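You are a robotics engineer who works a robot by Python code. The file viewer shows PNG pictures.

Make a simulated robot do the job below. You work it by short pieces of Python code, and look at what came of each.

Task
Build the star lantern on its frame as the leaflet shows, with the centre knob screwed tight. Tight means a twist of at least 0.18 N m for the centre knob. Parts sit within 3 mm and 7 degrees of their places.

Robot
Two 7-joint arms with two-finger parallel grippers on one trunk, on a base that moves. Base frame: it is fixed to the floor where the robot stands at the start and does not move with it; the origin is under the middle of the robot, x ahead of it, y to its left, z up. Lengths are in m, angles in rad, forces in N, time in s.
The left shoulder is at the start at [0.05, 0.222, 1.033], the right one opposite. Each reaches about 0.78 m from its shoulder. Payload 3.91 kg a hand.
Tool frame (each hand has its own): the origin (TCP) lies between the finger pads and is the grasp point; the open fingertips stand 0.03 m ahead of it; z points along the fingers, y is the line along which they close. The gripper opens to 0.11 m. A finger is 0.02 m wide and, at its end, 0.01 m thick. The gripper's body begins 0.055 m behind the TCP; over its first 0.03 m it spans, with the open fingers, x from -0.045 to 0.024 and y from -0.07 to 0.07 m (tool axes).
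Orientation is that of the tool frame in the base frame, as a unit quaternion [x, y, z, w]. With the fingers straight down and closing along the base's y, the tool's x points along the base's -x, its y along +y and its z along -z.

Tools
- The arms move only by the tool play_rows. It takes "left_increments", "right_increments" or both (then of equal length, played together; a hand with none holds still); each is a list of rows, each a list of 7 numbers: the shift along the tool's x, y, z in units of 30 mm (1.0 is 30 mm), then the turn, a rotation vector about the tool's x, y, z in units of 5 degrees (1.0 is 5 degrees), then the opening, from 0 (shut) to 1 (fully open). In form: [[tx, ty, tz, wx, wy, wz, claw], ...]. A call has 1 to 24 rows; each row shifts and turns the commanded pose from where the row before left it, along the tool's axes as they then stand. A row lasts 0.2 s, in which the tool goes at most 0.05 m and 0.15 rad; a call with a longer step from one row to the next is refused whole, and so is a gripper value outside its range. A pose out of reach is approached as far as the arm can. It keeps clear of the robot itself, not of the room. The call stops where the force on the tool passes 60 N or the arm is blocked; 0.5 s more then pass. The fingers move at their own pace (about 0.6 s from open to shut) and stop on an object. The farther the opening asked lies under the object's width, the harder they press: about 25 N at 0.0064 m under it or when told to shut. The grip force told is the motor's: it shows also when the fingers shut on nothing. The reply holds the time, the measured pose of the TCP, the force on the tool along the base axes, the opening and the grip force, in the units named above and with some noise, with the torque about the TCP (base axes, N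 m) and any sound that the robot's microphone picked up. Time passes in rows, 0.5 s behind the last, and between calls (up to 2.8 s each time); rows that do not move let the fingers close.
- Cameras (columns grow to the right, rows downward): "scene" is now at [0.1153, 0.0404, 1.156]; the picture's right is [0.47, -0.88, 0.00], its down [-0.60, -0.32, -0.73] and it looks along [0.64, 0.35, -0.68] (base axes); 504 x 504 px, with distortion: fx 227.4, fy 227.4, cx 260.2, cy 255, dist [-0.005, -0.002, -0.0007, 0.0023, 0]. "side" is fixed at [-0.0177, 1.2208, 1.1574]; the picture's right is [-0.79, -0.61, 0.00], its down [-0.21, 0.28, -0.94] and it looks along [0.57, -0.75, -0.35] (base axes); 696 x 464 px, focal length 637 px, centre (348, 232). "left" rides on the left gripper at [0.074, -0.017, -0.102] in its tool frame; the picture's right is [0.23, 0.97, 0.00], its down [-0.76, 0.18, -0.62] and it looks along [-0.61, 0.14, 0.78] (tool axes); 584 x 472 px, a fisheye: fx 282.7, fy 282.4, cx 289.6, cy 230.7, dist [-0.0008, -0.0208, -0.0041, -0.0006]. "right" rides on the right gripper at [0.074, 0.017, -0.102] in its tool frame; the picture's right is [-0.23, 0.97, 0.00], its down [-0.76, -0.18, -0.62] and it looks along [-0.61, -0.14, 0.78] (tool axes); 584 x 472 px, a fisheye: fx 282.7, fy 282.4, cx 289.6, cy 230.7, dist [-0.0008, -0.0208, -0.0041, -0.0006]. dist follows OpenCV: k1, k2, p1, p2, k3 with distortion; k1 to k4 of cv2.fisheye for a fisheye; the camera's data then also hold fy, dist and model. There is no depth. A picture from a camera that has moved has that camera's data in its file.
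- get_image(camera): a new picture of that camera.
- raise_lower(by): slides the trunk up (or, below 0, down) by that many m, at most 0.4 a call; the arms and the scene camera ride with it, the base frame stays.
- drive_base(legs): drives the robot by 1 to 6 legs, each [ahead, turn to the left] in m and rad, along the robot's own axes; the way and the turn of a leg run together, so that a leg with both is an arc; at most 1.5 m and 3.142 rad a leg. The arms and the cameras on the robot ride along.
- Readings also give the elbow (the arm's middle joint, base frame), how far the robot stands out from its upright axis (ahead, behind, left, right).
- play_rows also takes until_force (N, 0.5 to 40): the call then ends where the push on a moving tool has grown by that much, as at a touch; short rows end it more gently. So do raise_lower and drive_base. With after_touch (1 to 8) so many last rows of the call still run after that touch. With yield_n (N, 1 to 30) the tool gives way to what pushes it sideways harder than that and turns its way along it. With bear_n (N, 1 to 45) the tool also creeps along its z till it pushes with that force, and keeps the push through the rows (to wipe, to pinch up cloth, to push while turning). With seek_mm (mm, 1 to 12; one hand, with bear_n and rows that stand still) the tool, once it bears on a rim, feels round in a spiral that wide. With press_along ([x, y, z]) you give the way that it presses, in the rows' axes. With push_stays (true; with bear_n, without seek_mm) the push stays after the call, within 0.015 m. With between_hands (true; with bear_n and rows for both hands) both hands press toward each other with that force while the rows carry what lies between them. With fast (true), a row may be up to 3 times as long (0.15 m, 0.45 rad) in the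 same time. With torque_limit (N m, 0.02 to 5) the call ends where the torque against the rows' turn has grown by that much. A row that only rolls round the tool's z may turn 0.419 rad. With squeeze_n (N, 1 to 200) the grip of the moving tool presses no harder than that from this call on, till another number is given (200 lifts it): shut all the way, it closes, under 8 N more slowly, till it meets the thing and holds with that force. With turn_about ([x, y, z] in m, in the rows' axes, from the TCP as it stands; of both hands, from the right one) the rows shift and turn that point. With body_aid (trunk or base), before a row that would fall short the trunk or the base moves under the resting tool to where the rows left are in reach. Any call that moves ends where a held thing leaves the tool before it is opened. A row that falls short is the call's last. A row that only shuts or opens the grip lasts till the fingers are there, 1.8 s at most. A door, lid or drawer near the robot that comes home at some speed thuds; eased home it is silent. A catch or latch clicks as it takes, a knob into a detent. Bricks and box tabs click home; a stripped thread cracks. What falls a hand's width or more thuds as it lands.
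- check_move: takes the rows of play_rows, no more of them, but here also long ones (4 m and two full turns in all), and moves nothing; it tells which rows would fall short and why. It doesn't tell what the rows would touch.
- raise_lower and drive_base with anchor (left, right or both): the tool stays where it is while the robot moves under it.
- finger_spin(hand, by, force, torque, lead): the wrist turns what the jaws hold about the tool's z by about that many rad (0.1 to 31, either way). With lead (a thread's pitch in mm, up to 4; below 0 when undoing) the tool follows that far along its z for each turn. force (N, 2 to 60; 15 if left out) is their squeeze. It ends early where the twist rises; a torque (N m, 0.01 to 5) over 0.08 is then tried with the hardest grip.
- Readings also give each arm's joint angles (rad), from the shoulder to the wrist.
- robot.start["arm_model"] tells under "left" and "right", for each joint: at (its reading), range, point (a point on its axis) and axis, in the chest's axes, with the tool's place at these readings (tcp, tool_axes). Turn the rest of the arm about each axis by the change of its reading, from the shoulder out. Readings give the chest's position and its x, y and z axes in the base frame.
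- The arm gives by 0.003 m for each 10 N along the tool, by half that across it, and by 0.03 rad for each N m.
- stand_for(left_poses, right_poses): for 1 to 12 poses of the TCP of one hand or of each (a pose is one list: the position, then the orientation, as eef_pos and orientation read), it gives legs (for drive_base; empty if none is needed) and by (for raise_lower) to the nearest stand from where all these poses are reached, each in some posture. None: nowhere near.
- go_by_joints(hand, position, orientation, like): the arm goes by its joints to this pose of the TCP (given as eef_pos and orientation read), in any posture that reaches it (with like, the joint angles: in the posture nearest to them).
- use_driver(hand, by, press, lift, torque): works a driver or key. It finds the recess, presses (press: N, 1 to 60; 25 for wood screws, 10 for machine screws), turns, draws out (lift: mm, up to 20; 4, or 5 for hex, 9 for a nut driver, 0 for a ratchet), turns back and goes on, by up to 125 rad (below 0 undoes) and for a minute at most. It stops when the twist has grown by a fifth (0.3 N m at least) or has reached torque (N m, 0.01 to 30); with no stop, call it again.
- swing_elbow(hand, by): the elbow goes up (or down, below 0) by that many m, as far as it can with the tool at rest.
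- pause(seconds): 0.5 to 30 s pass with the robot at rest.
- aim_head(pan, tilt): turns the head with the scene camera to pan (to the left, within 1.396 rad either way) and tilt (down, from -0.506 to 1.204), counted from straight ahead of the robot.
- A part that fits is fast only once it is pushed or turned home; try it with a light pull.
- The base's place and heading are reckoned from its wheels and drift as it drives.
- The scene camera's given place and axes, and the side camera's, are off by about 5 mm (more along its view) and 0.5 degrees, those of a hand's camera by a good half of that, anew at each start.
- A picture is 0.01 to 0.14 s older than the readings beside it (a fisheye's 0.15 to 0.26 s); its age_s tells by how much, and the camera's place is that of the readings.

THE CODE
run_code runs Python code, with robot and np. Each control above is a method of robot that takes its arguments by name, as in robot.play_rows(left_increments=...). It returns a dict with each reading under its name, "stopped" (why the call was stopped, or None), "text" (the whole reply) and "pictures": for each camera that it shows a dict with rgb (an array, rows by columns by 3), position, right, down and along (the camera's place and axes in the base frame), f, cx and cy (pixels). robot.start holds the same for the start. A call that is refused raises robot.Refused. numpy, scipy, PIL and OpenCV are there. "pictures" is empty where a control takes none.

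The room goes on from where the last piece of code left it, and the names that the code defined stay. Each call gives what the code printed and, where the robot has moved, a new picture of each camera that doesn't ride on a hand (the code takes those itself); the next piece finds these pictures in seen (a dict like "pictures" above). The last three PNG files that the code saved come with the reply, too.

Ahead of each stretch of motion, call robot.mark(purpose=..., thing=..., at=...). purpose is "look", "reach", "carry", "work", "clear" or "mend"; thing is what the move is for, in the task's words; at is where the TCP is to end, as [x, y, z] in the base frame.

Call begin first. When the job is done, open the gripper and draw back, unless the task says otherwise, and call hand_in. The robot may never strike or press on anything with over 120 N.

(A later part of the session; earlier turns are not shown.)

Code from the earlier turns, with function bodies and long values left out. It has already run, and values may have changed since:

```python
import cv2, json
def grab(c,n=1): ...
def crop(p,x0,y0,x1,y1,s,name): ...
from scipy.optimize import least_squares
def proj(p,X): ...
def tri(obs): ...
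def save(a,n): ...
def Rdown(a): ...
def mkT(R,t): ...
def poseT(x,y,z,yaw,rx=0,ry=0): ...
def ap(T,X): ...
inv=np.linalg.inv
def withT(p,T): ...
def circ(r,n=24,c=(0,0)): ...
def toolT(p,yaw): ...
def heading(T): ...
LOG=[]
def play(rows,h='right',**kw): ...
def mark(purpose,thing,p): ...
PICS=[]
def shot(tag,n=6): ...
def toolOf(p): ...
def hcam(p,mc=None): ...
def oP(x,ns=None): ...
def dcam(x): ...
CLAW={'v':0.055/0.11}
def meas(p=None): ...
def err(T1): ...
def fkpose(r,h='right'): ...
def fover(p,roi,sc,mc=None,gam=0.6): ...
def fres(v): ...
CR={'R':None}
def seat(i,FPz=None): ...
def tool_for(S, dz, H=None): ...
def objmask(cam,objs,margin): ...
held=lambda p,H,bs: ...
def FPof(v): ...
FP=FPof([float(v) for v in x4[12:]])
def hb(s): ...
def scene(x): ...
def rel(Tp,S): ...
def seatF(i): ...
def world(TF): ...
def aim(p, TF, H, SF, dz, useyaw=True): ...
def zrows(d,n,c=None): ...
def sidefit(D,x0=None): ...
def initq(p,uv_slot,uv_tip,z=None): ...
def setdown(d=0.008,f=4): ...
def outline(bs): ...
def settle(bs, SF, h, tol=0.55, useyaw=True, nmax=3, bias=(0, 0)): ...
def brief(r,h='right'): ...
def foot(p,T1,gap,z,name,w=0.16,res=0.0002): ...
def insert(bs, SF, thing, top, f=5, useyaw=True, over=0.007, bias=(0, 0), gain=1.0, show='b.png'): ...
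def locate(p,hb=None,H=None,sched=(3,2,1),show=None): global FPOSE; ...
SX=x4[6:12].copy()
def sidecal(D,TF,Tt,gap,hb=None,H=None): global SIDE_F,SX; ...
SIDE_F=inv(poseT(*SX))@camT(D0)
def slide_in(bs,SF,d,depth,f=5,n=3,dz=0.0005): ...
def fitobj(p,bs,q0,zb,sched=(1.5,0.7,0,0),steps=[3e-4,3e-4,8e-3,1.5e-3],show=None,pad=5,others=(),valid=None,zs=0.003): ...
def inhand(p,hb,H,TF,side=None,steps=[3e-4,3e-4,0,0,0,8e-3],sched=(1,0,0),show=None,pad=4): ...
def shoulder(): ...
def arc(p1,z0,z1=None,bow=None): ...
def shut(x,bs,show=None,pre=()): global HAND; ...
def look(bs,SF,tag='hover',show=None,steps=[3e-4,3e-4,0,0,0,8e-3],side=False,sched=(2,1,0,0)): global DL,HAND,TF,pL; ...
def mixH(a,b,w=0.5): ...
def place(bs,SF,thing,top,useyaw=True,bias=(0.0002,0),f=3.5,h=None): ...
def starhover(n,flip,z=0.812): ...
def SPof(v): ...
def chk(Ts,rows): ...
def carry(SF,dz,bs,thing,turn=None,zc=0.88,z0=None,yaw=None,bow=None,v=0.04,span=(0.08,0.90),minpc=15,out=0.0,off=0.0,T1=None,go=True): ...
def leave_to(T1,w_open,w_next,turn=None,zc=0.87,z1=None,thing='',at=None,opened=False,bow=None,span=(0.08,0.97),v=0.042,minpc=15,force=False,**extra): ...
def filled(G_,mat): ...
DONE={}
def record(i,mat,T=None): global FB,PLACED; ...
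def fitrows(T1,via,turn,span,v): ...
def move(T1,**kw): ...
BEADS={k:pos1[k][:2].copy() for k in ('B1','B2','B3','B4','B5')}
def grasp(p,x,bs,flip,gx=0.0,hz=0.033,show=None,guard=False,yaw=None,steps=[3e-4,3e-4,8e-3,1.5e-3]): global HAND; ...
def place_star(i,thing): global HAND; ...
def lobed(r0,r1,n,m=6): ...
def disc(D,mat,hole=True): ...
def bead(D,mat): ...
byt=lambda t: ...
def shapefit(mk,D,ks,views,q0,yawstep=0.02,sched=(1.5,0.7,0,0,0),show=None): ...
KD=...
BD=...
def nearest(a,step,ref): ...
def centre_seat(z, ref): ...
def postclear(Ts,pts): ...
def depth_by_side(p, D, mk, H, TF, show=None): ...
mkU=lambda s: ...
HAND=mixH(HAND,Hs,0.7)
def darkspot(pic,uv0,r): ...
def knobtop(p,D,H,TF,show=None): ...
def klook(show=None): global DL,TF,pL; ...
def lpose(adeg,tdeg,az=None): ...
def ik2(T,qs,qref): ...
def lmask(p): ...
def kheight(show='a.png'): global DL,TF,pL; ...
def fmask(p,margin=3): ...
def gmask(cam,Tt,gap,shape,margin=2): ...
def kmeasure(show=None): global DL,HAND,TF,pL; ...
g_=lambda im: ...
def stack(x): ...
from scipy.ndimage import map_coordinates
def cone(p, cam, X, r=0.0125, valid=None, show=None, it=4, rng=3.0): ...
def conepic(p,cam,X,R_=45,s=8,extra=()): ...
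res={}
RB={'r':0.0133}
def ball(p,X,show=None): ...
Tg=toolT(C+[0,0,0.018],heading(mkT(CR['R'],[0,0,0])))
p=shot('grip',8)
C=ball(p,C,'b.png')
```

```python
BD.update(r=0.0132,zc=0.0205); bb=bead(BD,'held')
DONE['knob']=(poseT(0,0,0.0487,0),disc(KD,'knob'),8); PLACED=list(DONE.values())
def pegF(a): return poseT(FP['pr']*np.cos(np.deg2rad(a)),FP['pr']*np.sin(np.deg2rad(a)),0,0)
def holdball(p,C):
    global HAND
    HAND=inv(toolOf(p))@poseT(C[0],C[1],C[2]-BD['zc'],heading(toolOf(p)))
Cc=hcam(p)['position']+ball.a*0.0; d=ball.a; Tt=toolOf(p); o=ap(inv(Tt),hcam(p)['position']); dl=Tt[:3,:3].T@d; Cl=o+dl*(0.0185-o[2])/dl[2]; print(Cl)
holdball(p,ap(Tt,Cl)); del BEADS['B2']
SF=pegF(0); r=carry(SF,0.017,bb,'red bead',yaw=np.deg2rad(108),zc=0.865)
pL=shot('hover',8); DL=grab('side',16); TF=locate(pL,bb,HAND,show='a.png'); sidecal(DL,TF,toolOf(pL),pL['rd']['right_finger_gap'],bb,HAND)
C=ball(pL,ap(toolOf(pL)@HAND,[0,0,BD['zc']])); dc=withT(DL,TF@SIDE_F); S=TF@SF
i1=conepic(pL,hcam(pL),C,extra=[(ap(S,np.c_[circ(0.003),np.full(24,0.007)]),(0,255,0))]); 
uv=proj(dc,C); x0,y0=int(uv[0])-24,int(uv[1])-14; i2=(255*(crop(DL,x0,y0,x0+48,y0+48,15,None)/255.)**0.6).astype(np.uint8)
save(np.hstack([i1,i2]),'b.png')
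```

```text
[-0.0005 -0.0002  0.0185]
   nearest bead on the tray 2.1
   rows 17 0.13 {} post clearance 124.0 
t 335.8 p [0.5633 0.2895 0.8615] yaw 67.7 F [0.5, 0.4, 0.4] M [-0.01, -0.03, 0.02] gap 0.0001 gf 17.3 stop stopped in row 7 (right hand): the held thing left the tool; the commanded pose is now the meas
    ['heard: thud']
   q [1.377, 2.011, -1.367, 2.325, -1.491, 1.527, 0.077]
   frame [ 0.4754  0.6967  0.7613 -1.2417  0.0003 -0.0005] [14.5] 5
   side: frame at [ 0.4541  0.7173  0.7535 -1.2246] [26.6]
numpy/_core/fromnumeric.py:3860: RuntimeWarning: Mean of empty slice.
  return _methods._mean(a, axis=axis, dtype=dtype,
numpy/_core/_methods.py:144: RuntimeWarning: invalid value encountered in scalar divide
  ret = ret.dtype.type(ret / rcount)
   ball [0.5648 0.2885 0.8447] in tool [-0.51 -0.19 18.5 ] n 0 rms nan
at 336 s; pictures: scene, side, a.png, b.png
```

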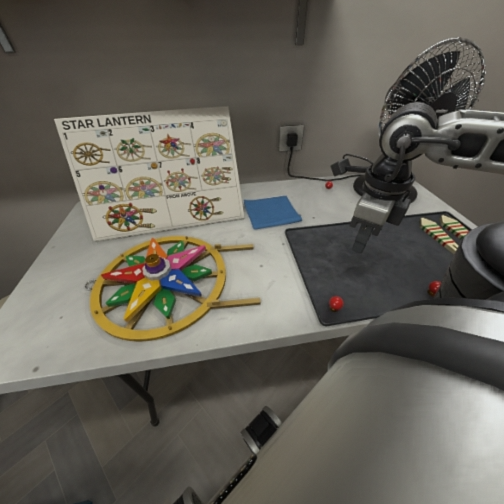

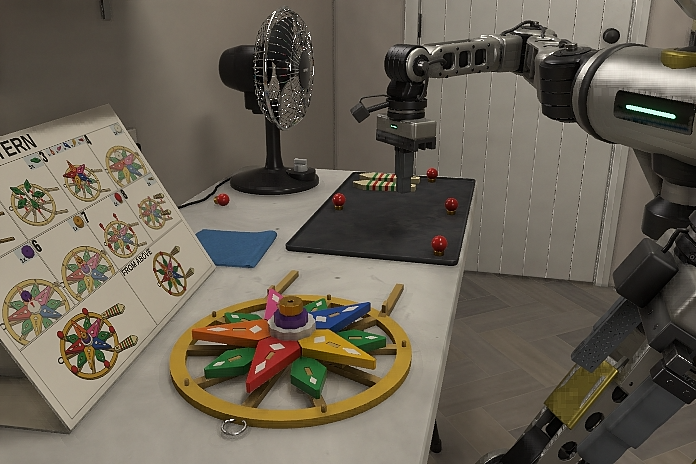

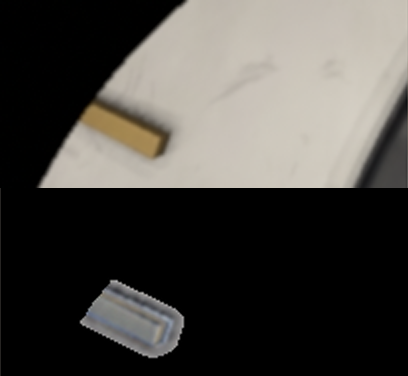

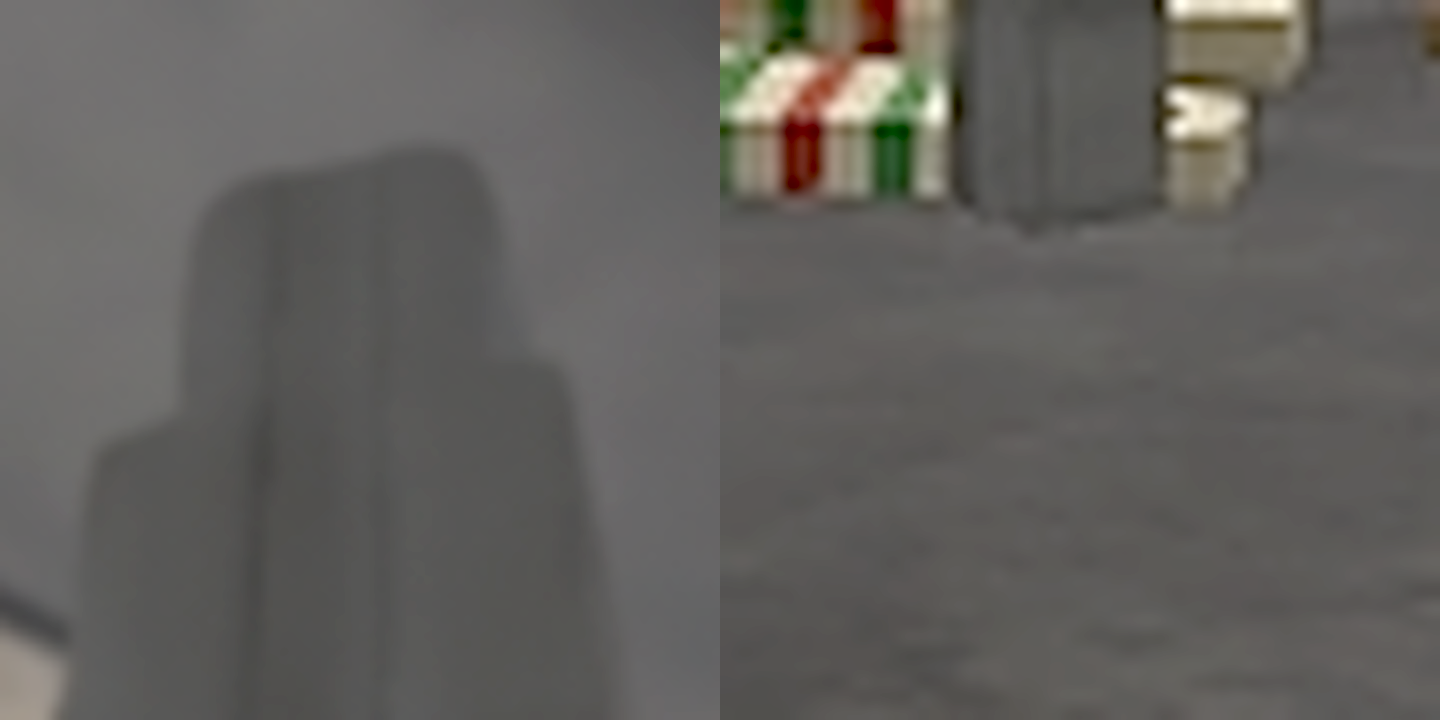

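```python
FPOSE=np.array([0.4693,0.7041,0.7493,-1.2493]); SXbad=SX.copy(); PICS[-1]['tag']='lost'
print(LOG[-1]['text'])
Ds2=grab('side',20); Sc2=grab('scene',20)
i1=crop(Ds2,190,175,260,225,14,None); i2=crop(Sc2,300,165,360,205,16,None)
save(np.vstack([np.pad(i,((0,0),(0,980-i.shape[1]),(0,0))) for i in (i1,i2)]),'a.png')
X,rs=tri([(Ds2,np.array([223.,200])),(Sc2,np.array([329.,185]))]); print(X,rs,np.linalg.norm((X-shoulder())[:2]))
save(cv2.resize(grab('right',6)['rgb'],None,fx=2,fy=2,interpolation=cv2.INTER_CUBIC),'b.png')
```

```text
clock: 335.8
left_eef_pos: [0.0837, 0.7985, 0.8995]
left_orientation: [-0.164, 0.952, 0.046, 0.255]
left_ft_force: [0.5, 0.0, 0.0]
left_torque: [-0.05, -0.02, 0.02]
left_finger_gap: 0.1101
left_gripper_force: 0.1
left_joint angles: [0.646, 1.541, -0.511, 2.424, 1.508, -1.173, 0.295]
left_elbow: [-0.2892, 0.7278, 1.0311]
right_eef_pos: [0.5633, 0.2895, 0.8615]
right_orientation: [0.83, 0.557, 0.003, -0.003]
right_ft_force: [0.5, 0.4, 0.4]
right_torque: [-0.01, -0.03, 0.02]
right_finger_gap: 0.0001
right_gripper_force: 17.3
right_joint angles: [1.377, 2.011, -1.367, 2.325, -1.491, 1.527, 0.077]
right_elbow: [0.4528, 0.0188, 1.0597]
right joints allow a turn about the tool's z of: [2.793, -2.967]
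trunk travel left (down, up): [-0.275, 0.207]
robot x, y, heading: [0.0849, 0.3596, 0.942]
stands out: [0.409, 0.293, 0.583, 0.559]
chest position: [0.0868, 0.362, 1.0362]
chest axes: [[0.5889, 0.8082, -0.0003], [-0.8082, 0.5889, 0.0], [0.0002, 0.0002, 1.0]]
head pan, tilt: [-0.719, 0.782]
heard: thud
stopped in row 7 (right hand): the held thing left the tool; the commanded pose is now the measured one
[1.0022 0.3354 0.7453] [array([-0.7, -1.5]), array([-0.1,  1. ])] 0.7092628464724067
at 336 s; pictures: a.png, b.png
```

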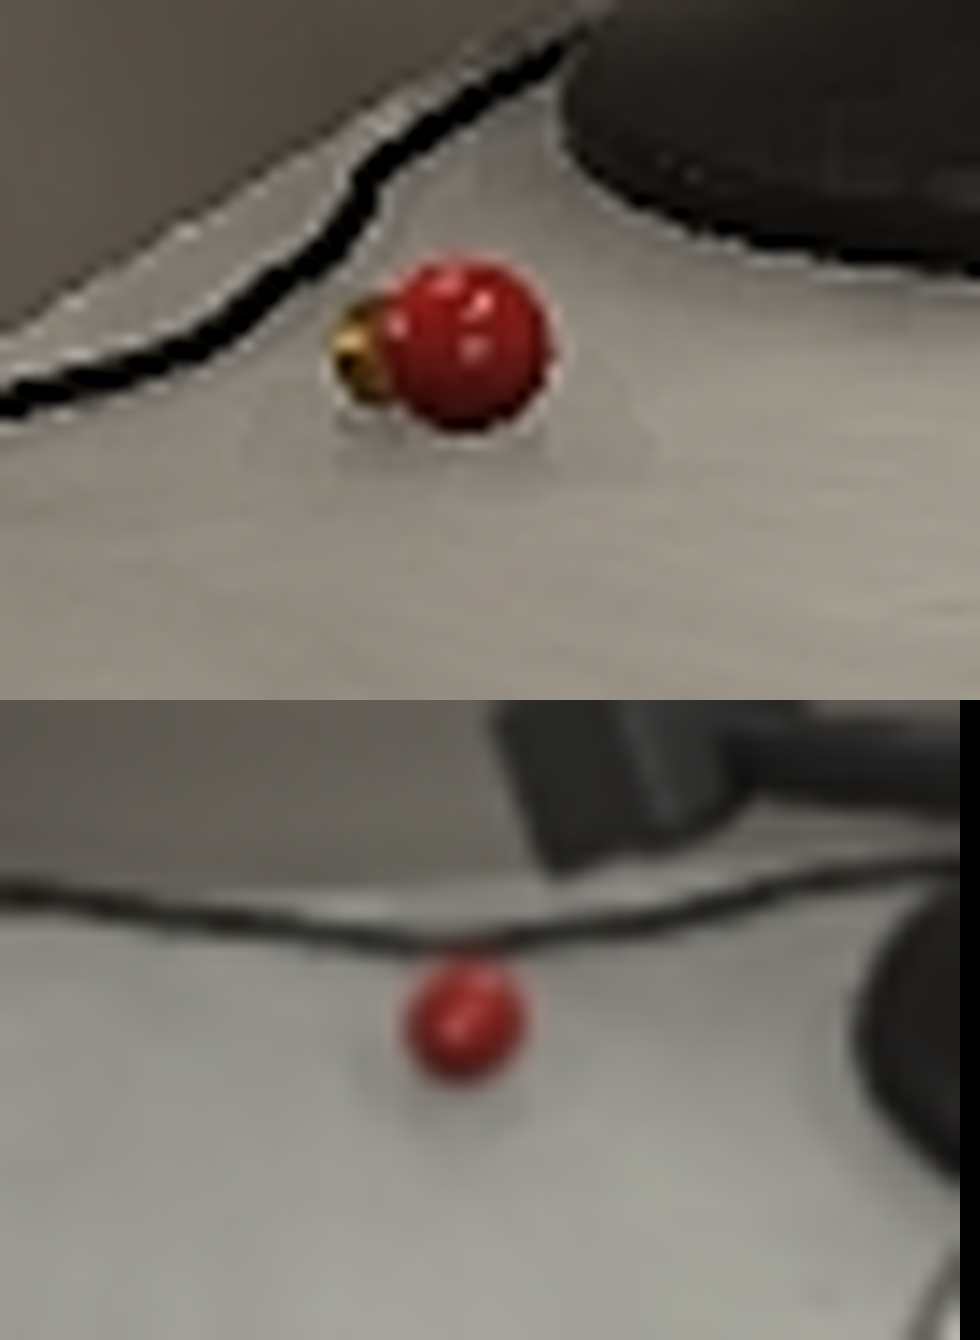

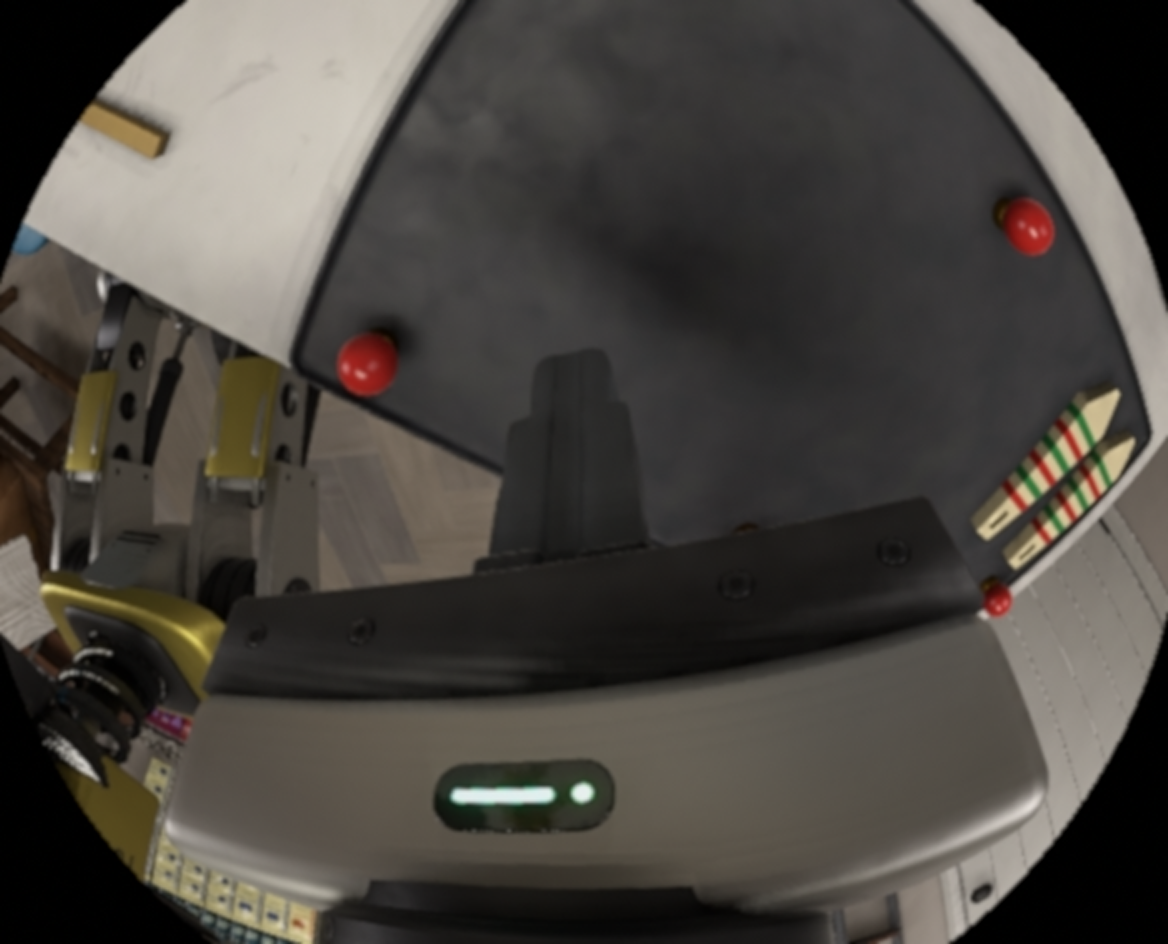

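```python
TF=poseT(*FPOSE); sidecal(Ds2,TF,meas(),0.0)
LOST=np.array([1.002,0.335])
BEADS['B4']=np.array([0.7596,0.2161]); BEADS['B1']=np.array([0.4727,0.3170])
CR['R']=Rdown(heading(meas())); CLAW['v']=0.0
T1=toolT([*BEADS['B4'],0.7435+0.034+0.045],np.deg2rad(60))
im=foot(byt('overKnob'),T1,0.042,0.7505,'a.png',w=0.12)
M=meas(); mark('reach','red bead',[*BEADS['B4'],0.7775])
r=move(T1,claw=0.042/0.11,via=[[0.73,0.228,0.862]],hold=1,pk=dict(v=0.04))
p=shot('overB4',8); C=ball(p,np.r_[BEADS['B4'],0.763]); Tg=toolT(C+[0,0,0.014],np.deg2rad(60)); foot(p,Tg,0.042,0.7495,'b.png',w=0.12); leave_to.thing='red bead'
```

```text
side: frame at [ 0.4541  0.7173  0.7535 -1.2245] [26.6]
t 338.2 p [0.7604 0.2171 0.8223] yaw 60.1 F [-0.1, -0.8, -0.8] M [-0.02, -0.02, 0.02] gap 0.0424 gf 0.1 stop 
   ball [0.7611 0.2169 0.764 ] in tool [ 0.59 -0.44 59.36] n 90 rms 0.1
at 338 s; pictures: scene, side, a.png, b.png
```

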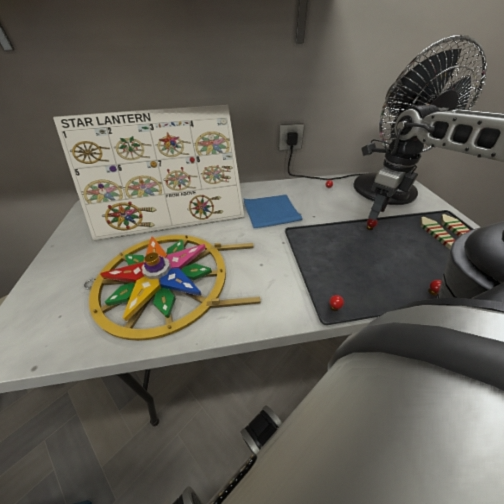

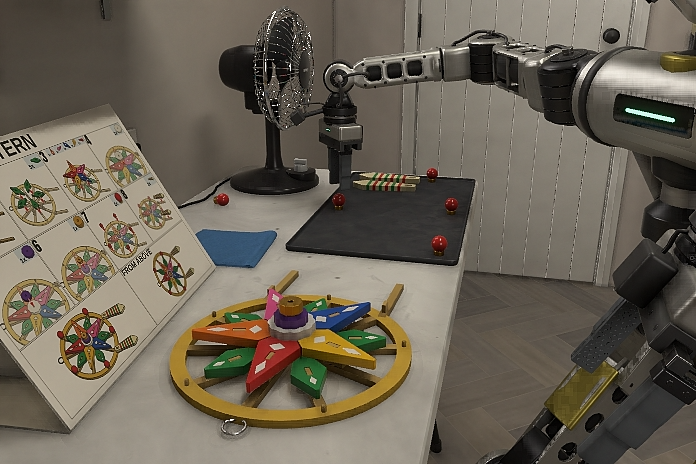

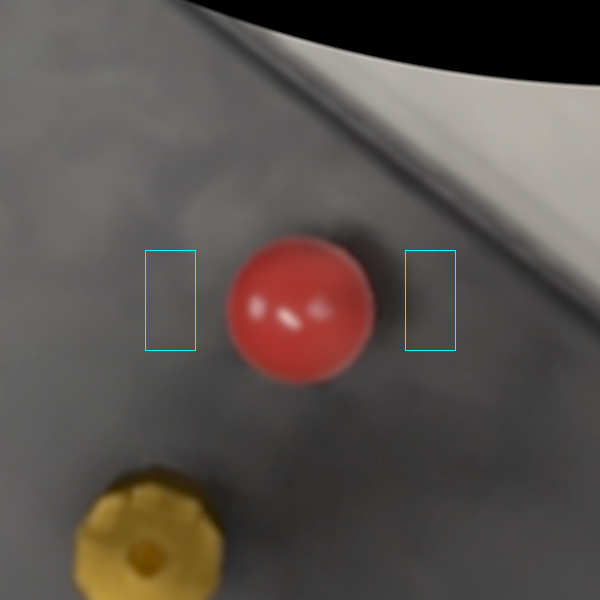

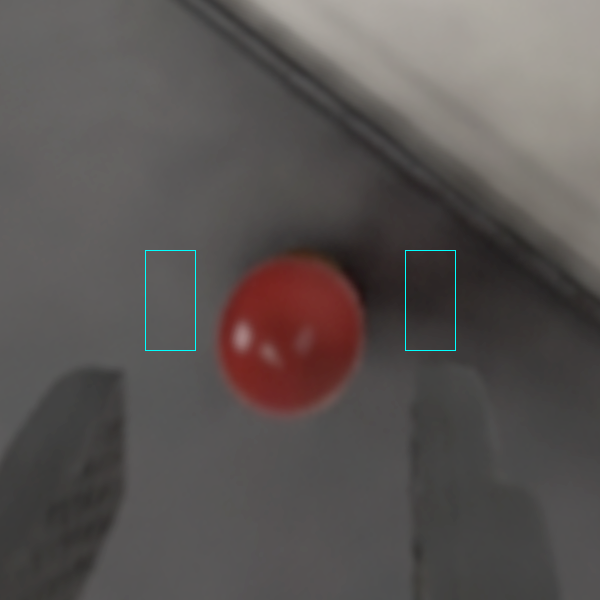

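```python
Tg=toolT(np.r_[C[:2],0.7782],np.deg2rad(60))
r=move(Tg,via=[Tg[:3,3]+[0,0,0.02]],pk=dict(v=0.012),hold=1)
p=shot('atB',8); C=ball(p,C); ims=[conepic(p,hcam(p),C,R_=55,s=6)]; pAt=p
save(np.hstack(ims),'b.png')
```

```text
t 339.6 p [0.7581 0.2197 0.7763] yaw 60.1 F [0.9, 0.4, 0.2] M [0.0, -0.01, 0.01] gap 0.0424 gf 0.1 stop 
   ball [0.7603 0.2161 0.7608] in tool [ 0.35  3.19 15.91] n 89 rms 0.12
at 340 s; pictures: scene, side, b.png
```

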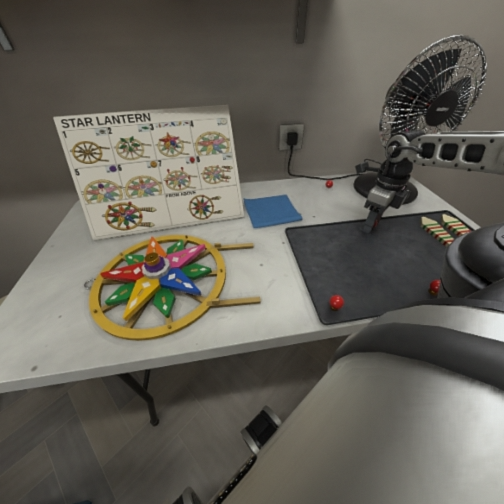

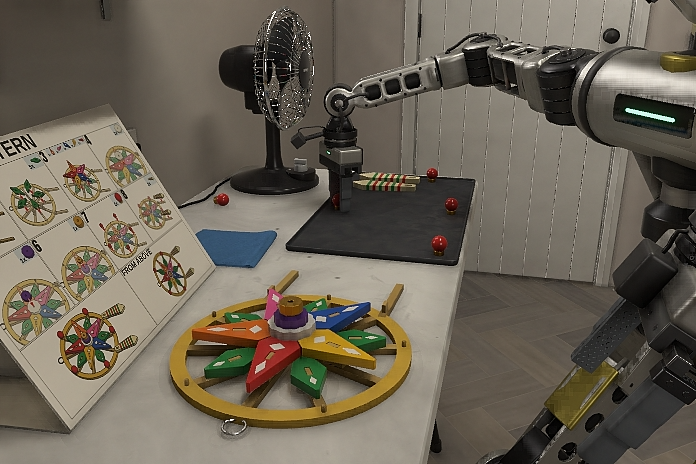

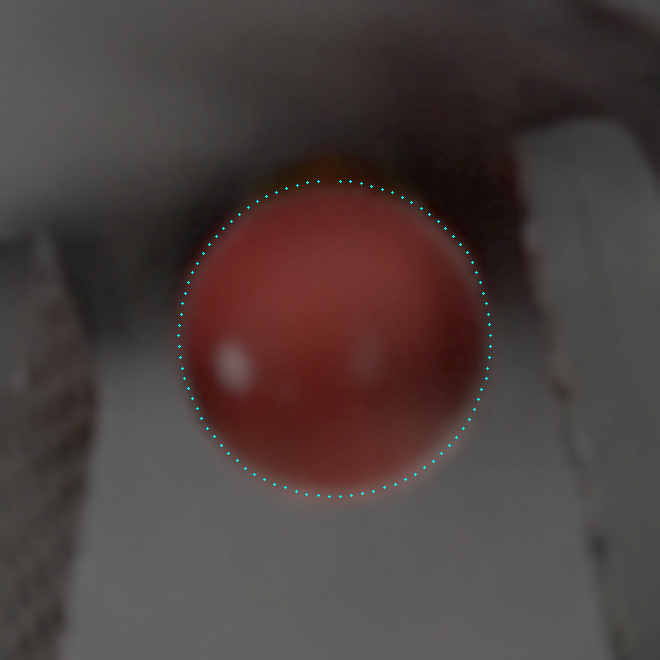

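```python
def shutball(p,C,sq=8):
    l=ap(inv(toolOf(p)),C); pre=[]
    if abs(l[1])>0.0008: pre=[[0,float(l[1]/0.03),0,0,0,0,CLAW['v']],[0,0,0,0,0,0,CLAW['v']]]
    r=play(pre+[[0,0,0,0,0,0,0]],squeeze_n=sq); CLAW['v']=0.0
    return shot('grip',8)
p=shutball(p,C); C=ball(p,C); ims.append(conepic(p,hcam(p),C,R_=55,s=6)); pG=p
save(np.hstack(ims),'b.png')
```

```text
t 341.5 p [0.7594 0.2181 0.7762] yaw 59.7 F [0.7, 0.0, 0.0] M [-0.04, -0.02, 0.0] gap 0.0262 gf 6.4 stop 
   ball [0.7616 0.2178 0.7665] in tool [ 1.9   0.29 11.3 ] n 43 rms 0.09
at 342 s; pictures: scene, side, b.png
```

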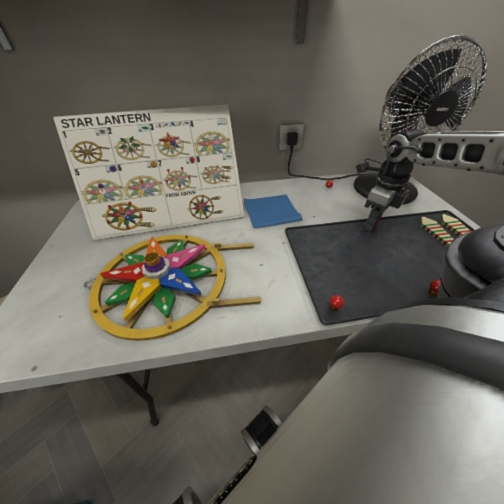

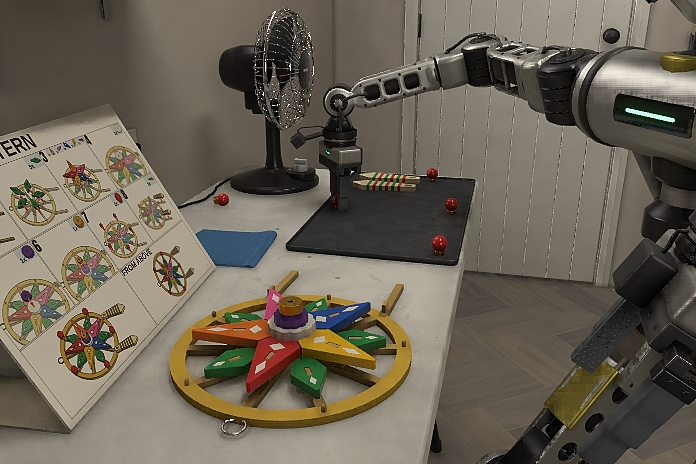

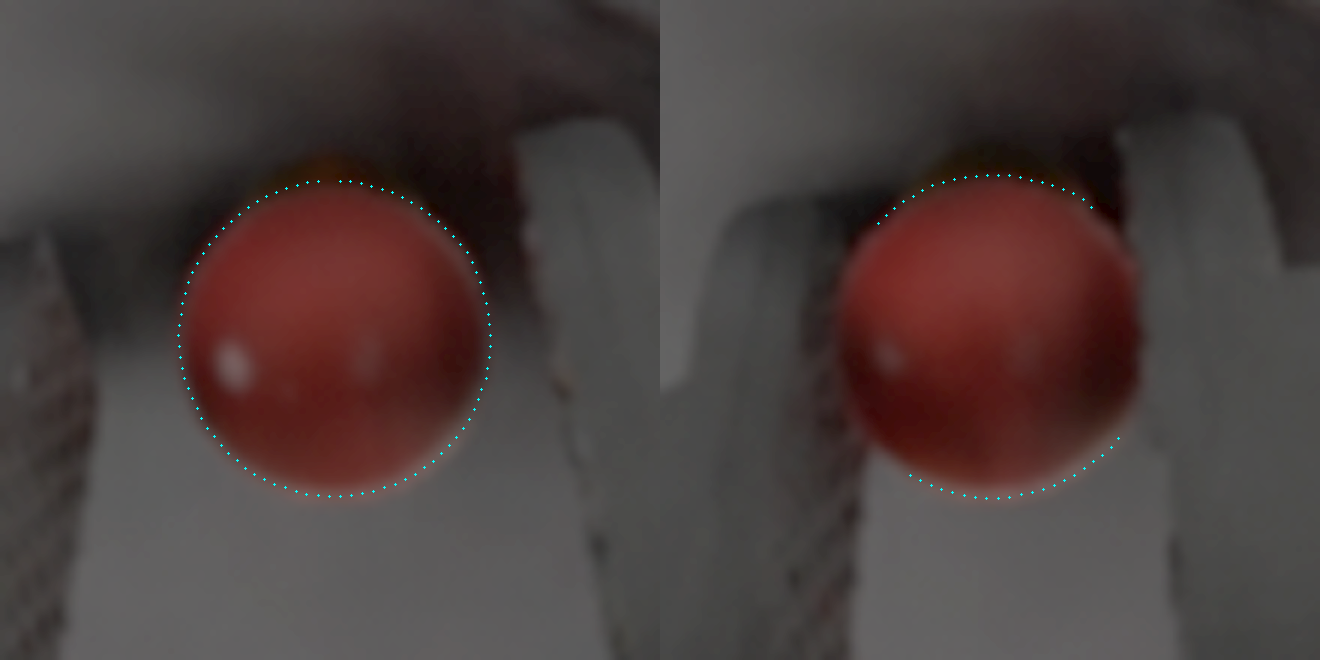

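```python
def ballray(p,z):
    Tt=toolOf(p); o=ap(inv(Tt),hcam(p)['position']); dl=Tt[:3,:3].T@ball.a; return o+dl*(z-o[2])/dl[2]
print(ballray(p,0.0145)*1000); Cl=ballray(p,0.0145); holdball(p,ap(toolOf(p),Cl)); del BEADS['B4']
SF=pegF(0); mark('carry','red bead',ap(poseT(*FPOSE)@SF,[0,0,0.035]))
r=play(zrows(-0.016,3))
p=shot('lifted',8); C=ball(p,ap(toolOf(p),Cl)); print(ballray(p,0.0145)*1000)
uv=proj(hcam(p),C); x0,y0=int(uv[0])-55,int(uv[1])-55
save(np.hstack([(255*(crop(q,x0,y0,x0+110,y0+110,6,None)/255.)**0.6).astype(np.uint8) for q in (pG,p)]),'b.png')
```

```text
[-0.1642 -0.208  14.5   ]
t 342.4 p [0.7601 0.2172 0.7923] yaw 59.7 F [0.5, 0.3, 0.1] M [0.05, -0.02, 0.02] gap 0.0254 gf 6.0 stop 
   ball [0.7612 0.2156 0.7808] in tool [ 1.28 -0.17 12.25] n 43 rms 0.09
[-0.1774 -0.5242 14.5   ]
at 342 s; pictures: scene, side, b.png
```

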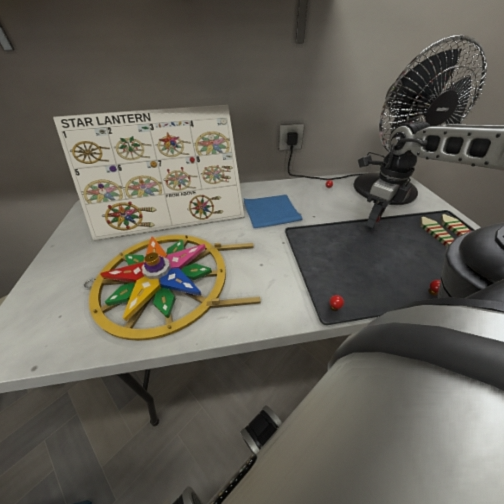

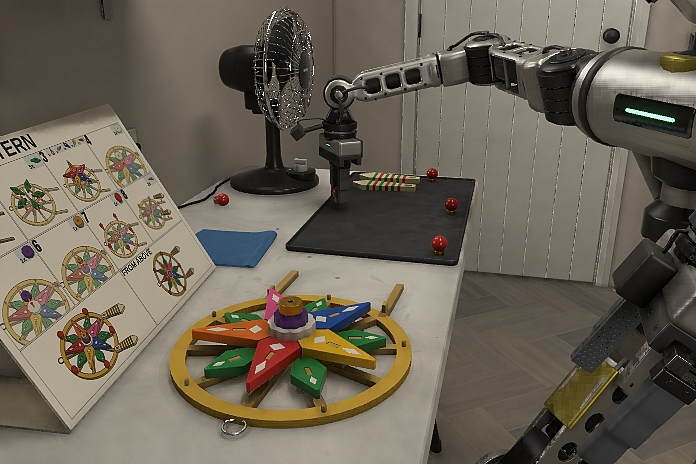

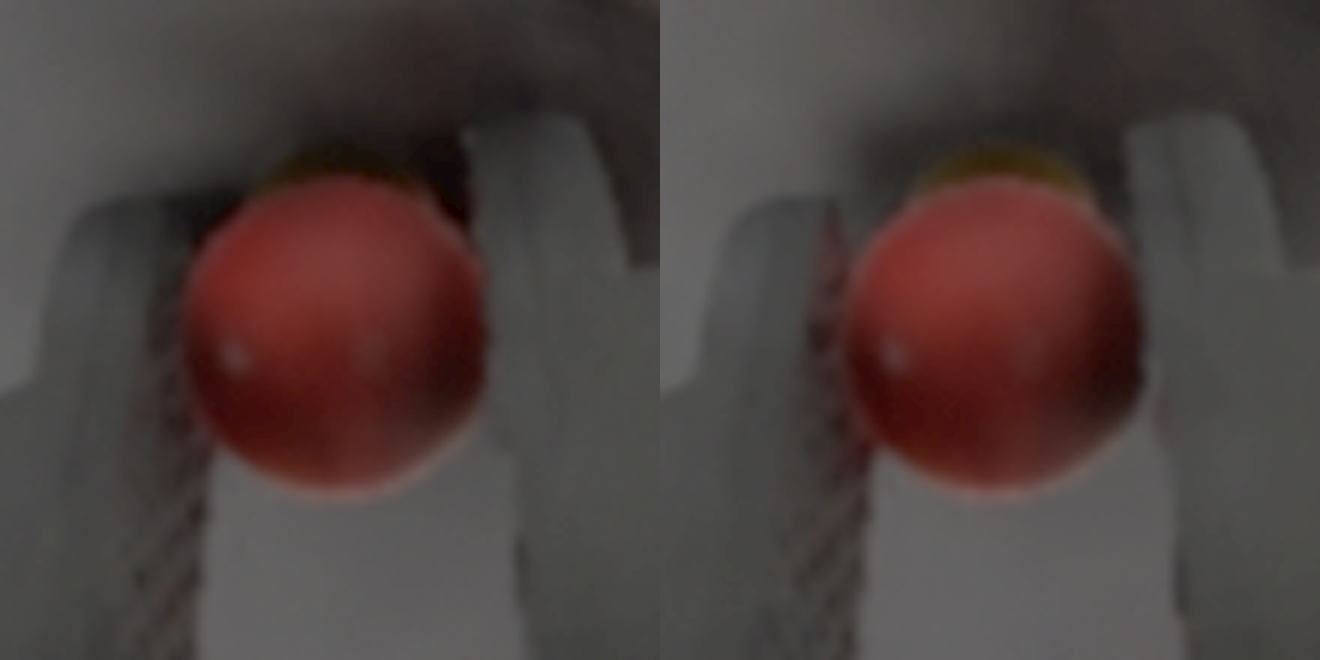

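```python
def bcarry(SF,yaw,zc=0.825,dz=0.016,v=0.03,turn=None,**kw):
    r=carry(SF,dz,bb,'red bead',yaw=np.deg2rad(yaw),zc=zc,v=v,turn=turn,**kw)
    return r is not None and not r['stopped']
def sidecone(D,dc,X,valid=None):
    return cone(D,dc,X,r=0.0135,valid=valid,rng=2.0)
def blook(SF,tag='hover',side=True,z=None,show='b.png'):
    global pL,DL,TF,HAND
    pL=shot(tag,8); Tt=toolOf(pL); TF=locate(pL,bb,HAND); C0=ap(Tt@HAND,[0,0,BD['zc']]); z0=ap(HAND,[0,0,BD['zc']])[2] if z is None else z
    C=ball(pL,C0); Cl=ballray(pL,z0); C=ap(Tt,Cl); S=TF@SF; cam=hcam(pL)
    HAND=HAND.copy(); HAND[:3,3]=Cl-HAND[:3,:3]@[0,0,BD['zc']]
    print('   ball in hand',(Cl*1000).round(2),'off seat',*rel(Tt@HAND,S)[:1],'in tool axes',(Tt[:3,:3].T@((Tt@HAND)[:3,3]-S[:3,3])*1000).round(2))
    ring=lambda r,z: np.c_[circ(r,36),np.full(36,z)]
    ims=[conepic(pL,cam,C,R_=50,s=7,extra=[(ap(S,ring(0.003,0.007)),(0,255,0)),(ap(Tt@HAND,ring(BD['cr'],0)),(255,255,0))])]
    if side:
        DL=grab('side',20); sidecal(DL,TF,Tt,pL['rd']['right_finger_gap'],bb,HAND); dc=withT(DL,TF@SIDE_F)
        uv=proj(dc,C); x0,y0=int(uv[0])-25,int(uv[1])-16; i2=(255*(crop(DL,x0,y0,x0+50,y0+50,14,None)/255.)**0.6).astype(np.uint8)
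        f=lambda q: tuple(int(v) for v in np.round((q-[x0,y0]+0.5)*14-0.5))
        try:
            a,al=sidecone(DL,dc,C)
            for q in cone.pts: cv2.circle(i2,f(q),1,(0,255,255),-1)
            X,rs=tri([(cam,proj(cam,C)),(dc,proj(dc,dc['position']+a))]); blook.X=ap(inv(Tt),X)
            print('   with side: ball in hand',(blook.X*1000).round(2),'over seat',(ap(inv(S),X)*1000).round(2),rs,'r',round(np.linalg.norm(X-dc['position'])*np.sin(al)*1000,2),cone.n,round(cone.rms,2))
        except Exception as e: print('   side failed',e)
        for P_,c in ((ap(S,ring(0.003,0.007))[::3],(0,255,0)),(ap(Tt@HAND,ring(BD['cr'],0)),(255,255,0))):
            for q in proj(dc,P_): cv2.circle(i2,f(q),1,c,-1)
        ims.append(i2)
    if show: save(np.hstack(ims),show)
BD.update(r=0.0134); bb=bead(BD,'held')
if bcarry(SF,108): blook(SF)
```

```text
rows 20 0.13 {} post clearance 123.9 
t 346.5 p [0.5143 0.579  0.8023] yaw 107.8 F [0.2, -0.1, -0.2] M [0.01, -0.04, 0.0] gap 0.0254 gf 6.7 stop 
   q [1.346, 0.897, -1.426, 1.871, -1.717, 1.573, 0.023]
   frame [ 0.4691  0.7051  0.75   -1.2501 -0.0003 -0.0004] [12.3] 0
   ball [0.5142 0.5778 0.7846] in tool [-2.61 -0.91 18.21] n 45 rms 0.14
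   ball in hand [-0.21 -0.34 14.5 ] off seat [-4.76  3.48 17.78] in tool axes [  4.99   3.49 -17.72]
   side: frame at [ 0.4541  0.7173  0.7535 -1.2247] [26.3]
   with side: ball in hand [ 0.1   0.16 14.79] over seat [-5.08  3.74 38.  ] [array([ 0.8, -1. ]), array([ 0.4, -0.2])] r 12.79 90 0.33
at 347 s; pictures: scene, side, b.png
```

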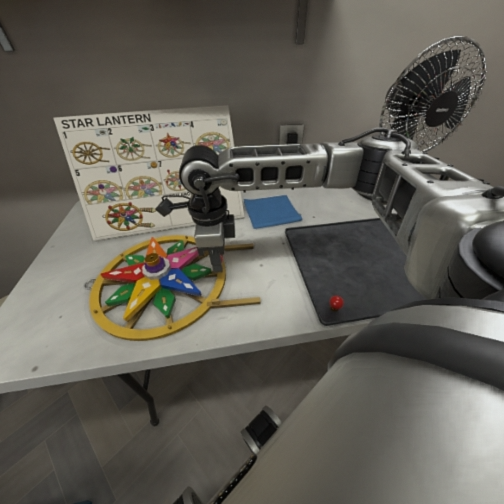

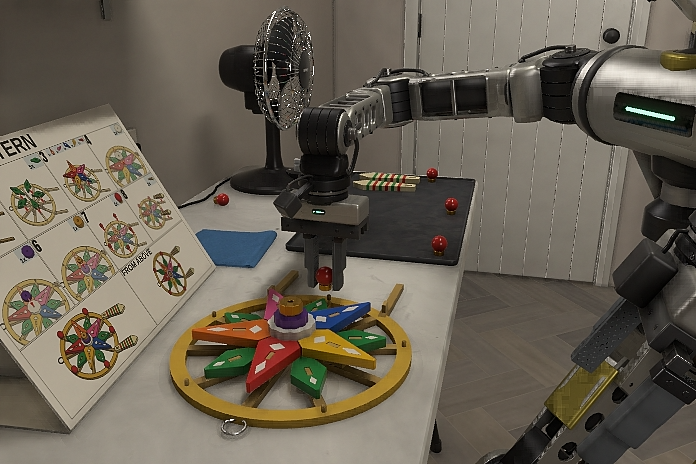

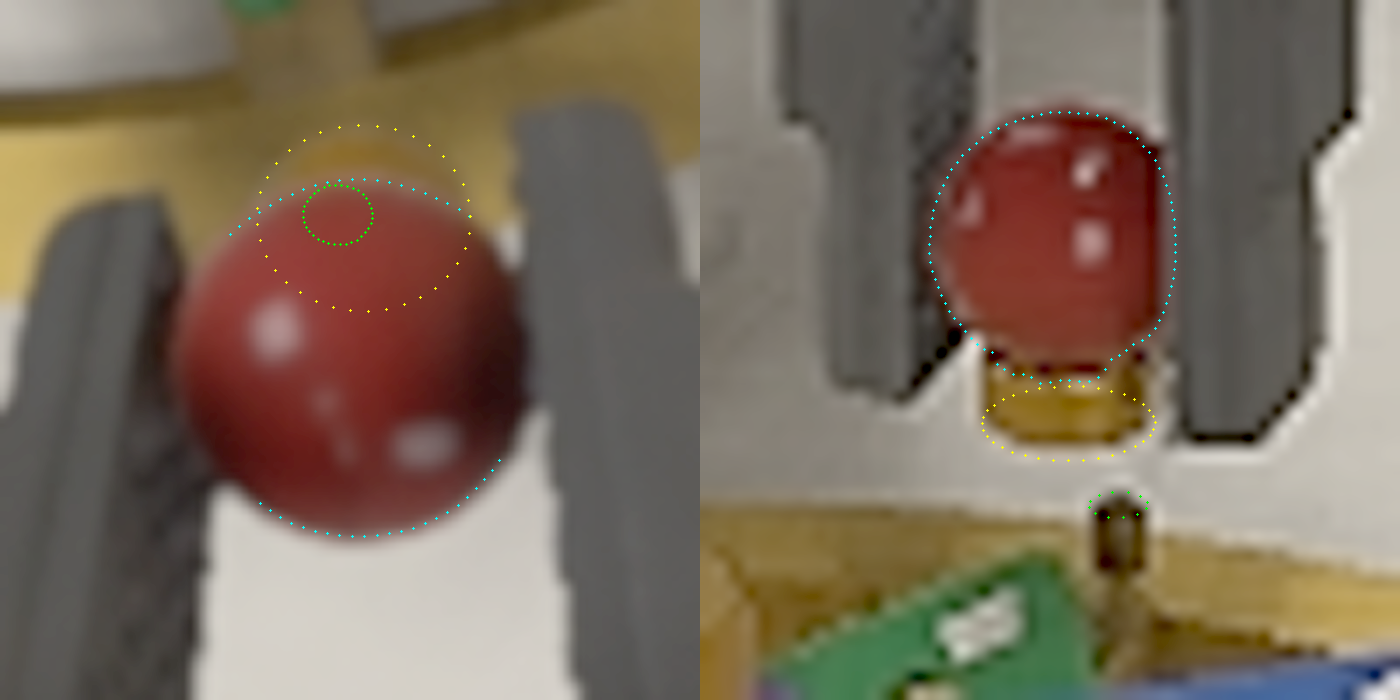

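```python
BD.update(zc=0.0194,cr=0.0082); bb=bead(BD,'held'); HAND[:3,3]=np.array([0.0,-0.00005,0.0147])-HAND[:3,:3]@[0,0,BD['zc']]
T1=aim(pL,TF,HAND,SF,0.0110,useyaw=False); r=move(T1,pk=dict(v=0.005),hold=1)
blook(SF,'low')
```

```text
t 347.6 p [0.5113 0.5727 0.7944] yaw 107.8 F [0.2, -0.2, 0.0] M [-0.01, 0.0, -0.01] gap 0.0254 gf 6.7 stop 
   frame [ 0.4701  0.7031  0.7487 -1.2488  0.0001 -0.0009] [12.8] 0
   ball [0.5133 0.5686 0.7776] in tool [-2.45 -0.97 18.  ] n 44 rms 0.1
   ball in hand [-0.32 -0.45 14.7 ] off seat [ 1.72 -0.88 12.67] in tool axes [ -1.59  -0.8  -12.69]
   side: frame at [ 0.4541  0.7173  0.7535 -1.2246] [26.3]
   with side: ball in hand [-0.59 -0.24 15.62] over seat [ 1.96 -0.91 31.14] [array([ 0.5, -0.6]), array([ 0.3, -0.1])] r 12.71 89 0.25
at 348 s; pictures: scene, side, b.png
```

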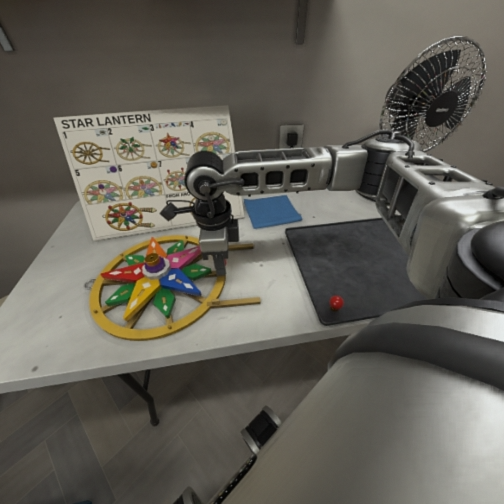

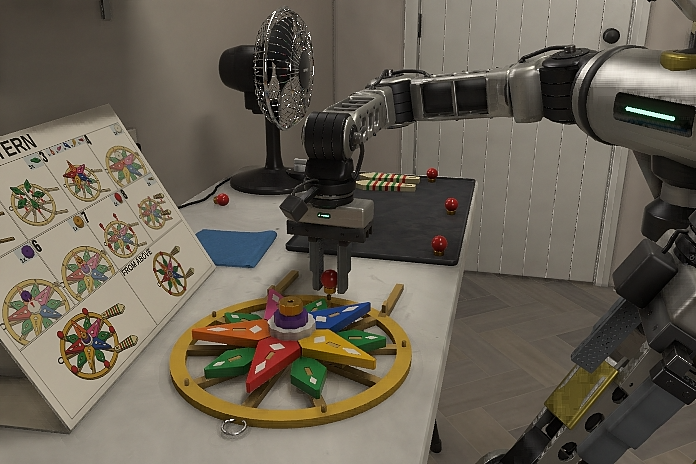

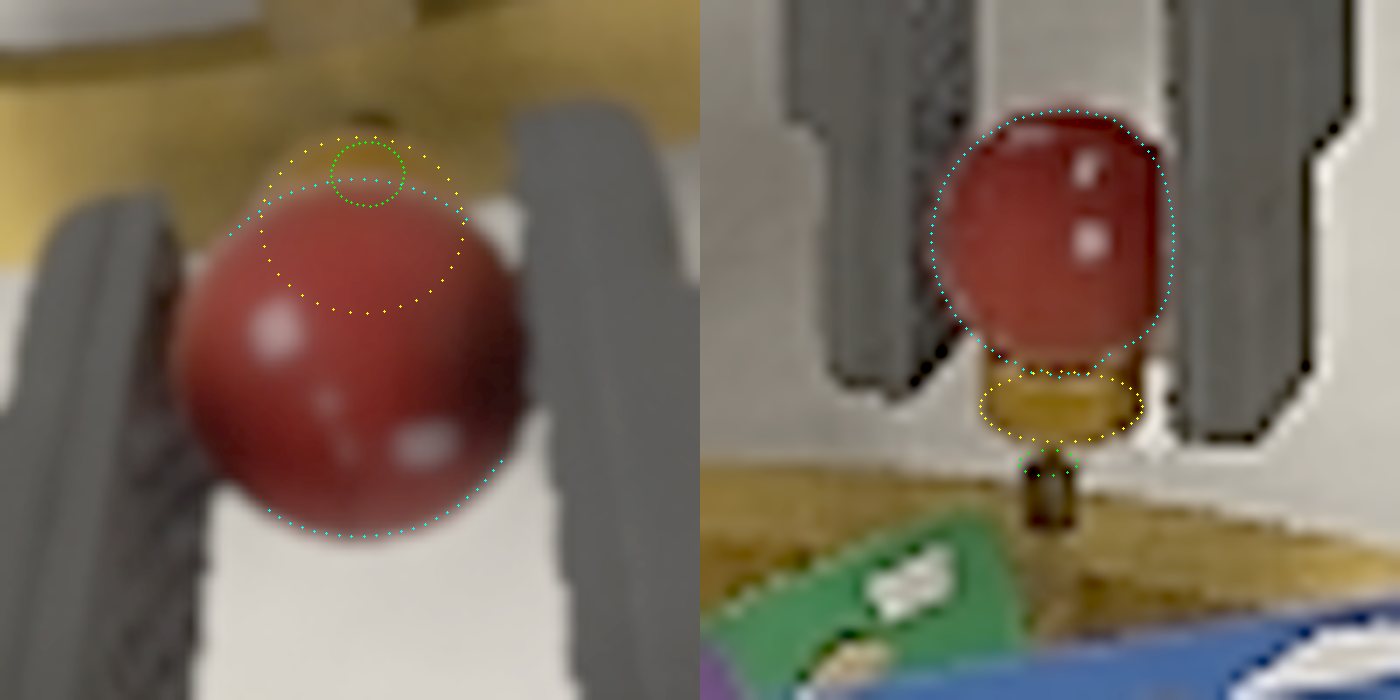

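```python
def binsert(SF,top=0.0095,f=3.5,over=0.005,gain=1.0,side=True):
    h=(inv(TF@SF)@toolOf(pL)@HAND)[2,3]; h1=min(max(top,h-0.004),h-0.0005)
    T1=aim(pL,TF,HAND,SF,h1,False); M=meas(); T1[:2,3]=M[:2,3]+gain*(T1[:2,3]-M[:2,3]); mark('work','red bead',T1[:3,3]-[0,0,h1])
    n=int(np.ceil((h1+over)/0.004)); dv=CR['R'].T@np.array([0,0,-(h1+over)/n])/0.03
    r=move(T1,pk=dict(v=0.004,nmin=1),tail=[[float(dv[0]),float(dv[1]),float(dv[2]),0,0,0,0.0]]*n,until_force=f); CR['R']=T1[:3,:3].copy()
    blook(SF,'seated',side=side)
HAND[:3,3]=np.array([-0.0003,-0.0002,0.0150])-HAND[:3,:3]@[0,0,BD['zc']]
binsert(SF)
```

```text
t 349.6 p [0.5116 0.575  0.7823] yaw 107.7 F [-0.2, 0.9, -0.6] M [0.0, -0.02, -0.03] gap 0.0254 gf 6.1 stop stopped in row 7 (right hand): the force on the tool changed by as much as was asked; the comma
    ['heard: snap']
   frame [ 0.47    0.7036  0.7502 -1.2499  0.0004 -0.0004] [12.5] 1
   ball [0.5136 0.5721 0.768 ] in tool [-0.87 -0.52 15.31] n 44 rms 0.1
   ball in hand [-0.66 -0.47 15.  ] off seat [ 0.85  0.2  -1.37] in tool axes [-0.87  0.2   1.36]
   side: frame at [ 0.454   0.7174  0.7535 -1.2251] [26.2]
   with side: ball in hand [ 0.69  0.1  13.38] over seat [-0.46  0.53 19.67] [array([ 0.5, -0.6]), array([ 0.2, -0.1])] r 12.62 90 0.17
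at 350 s; pictures: scene, side, b.png
```

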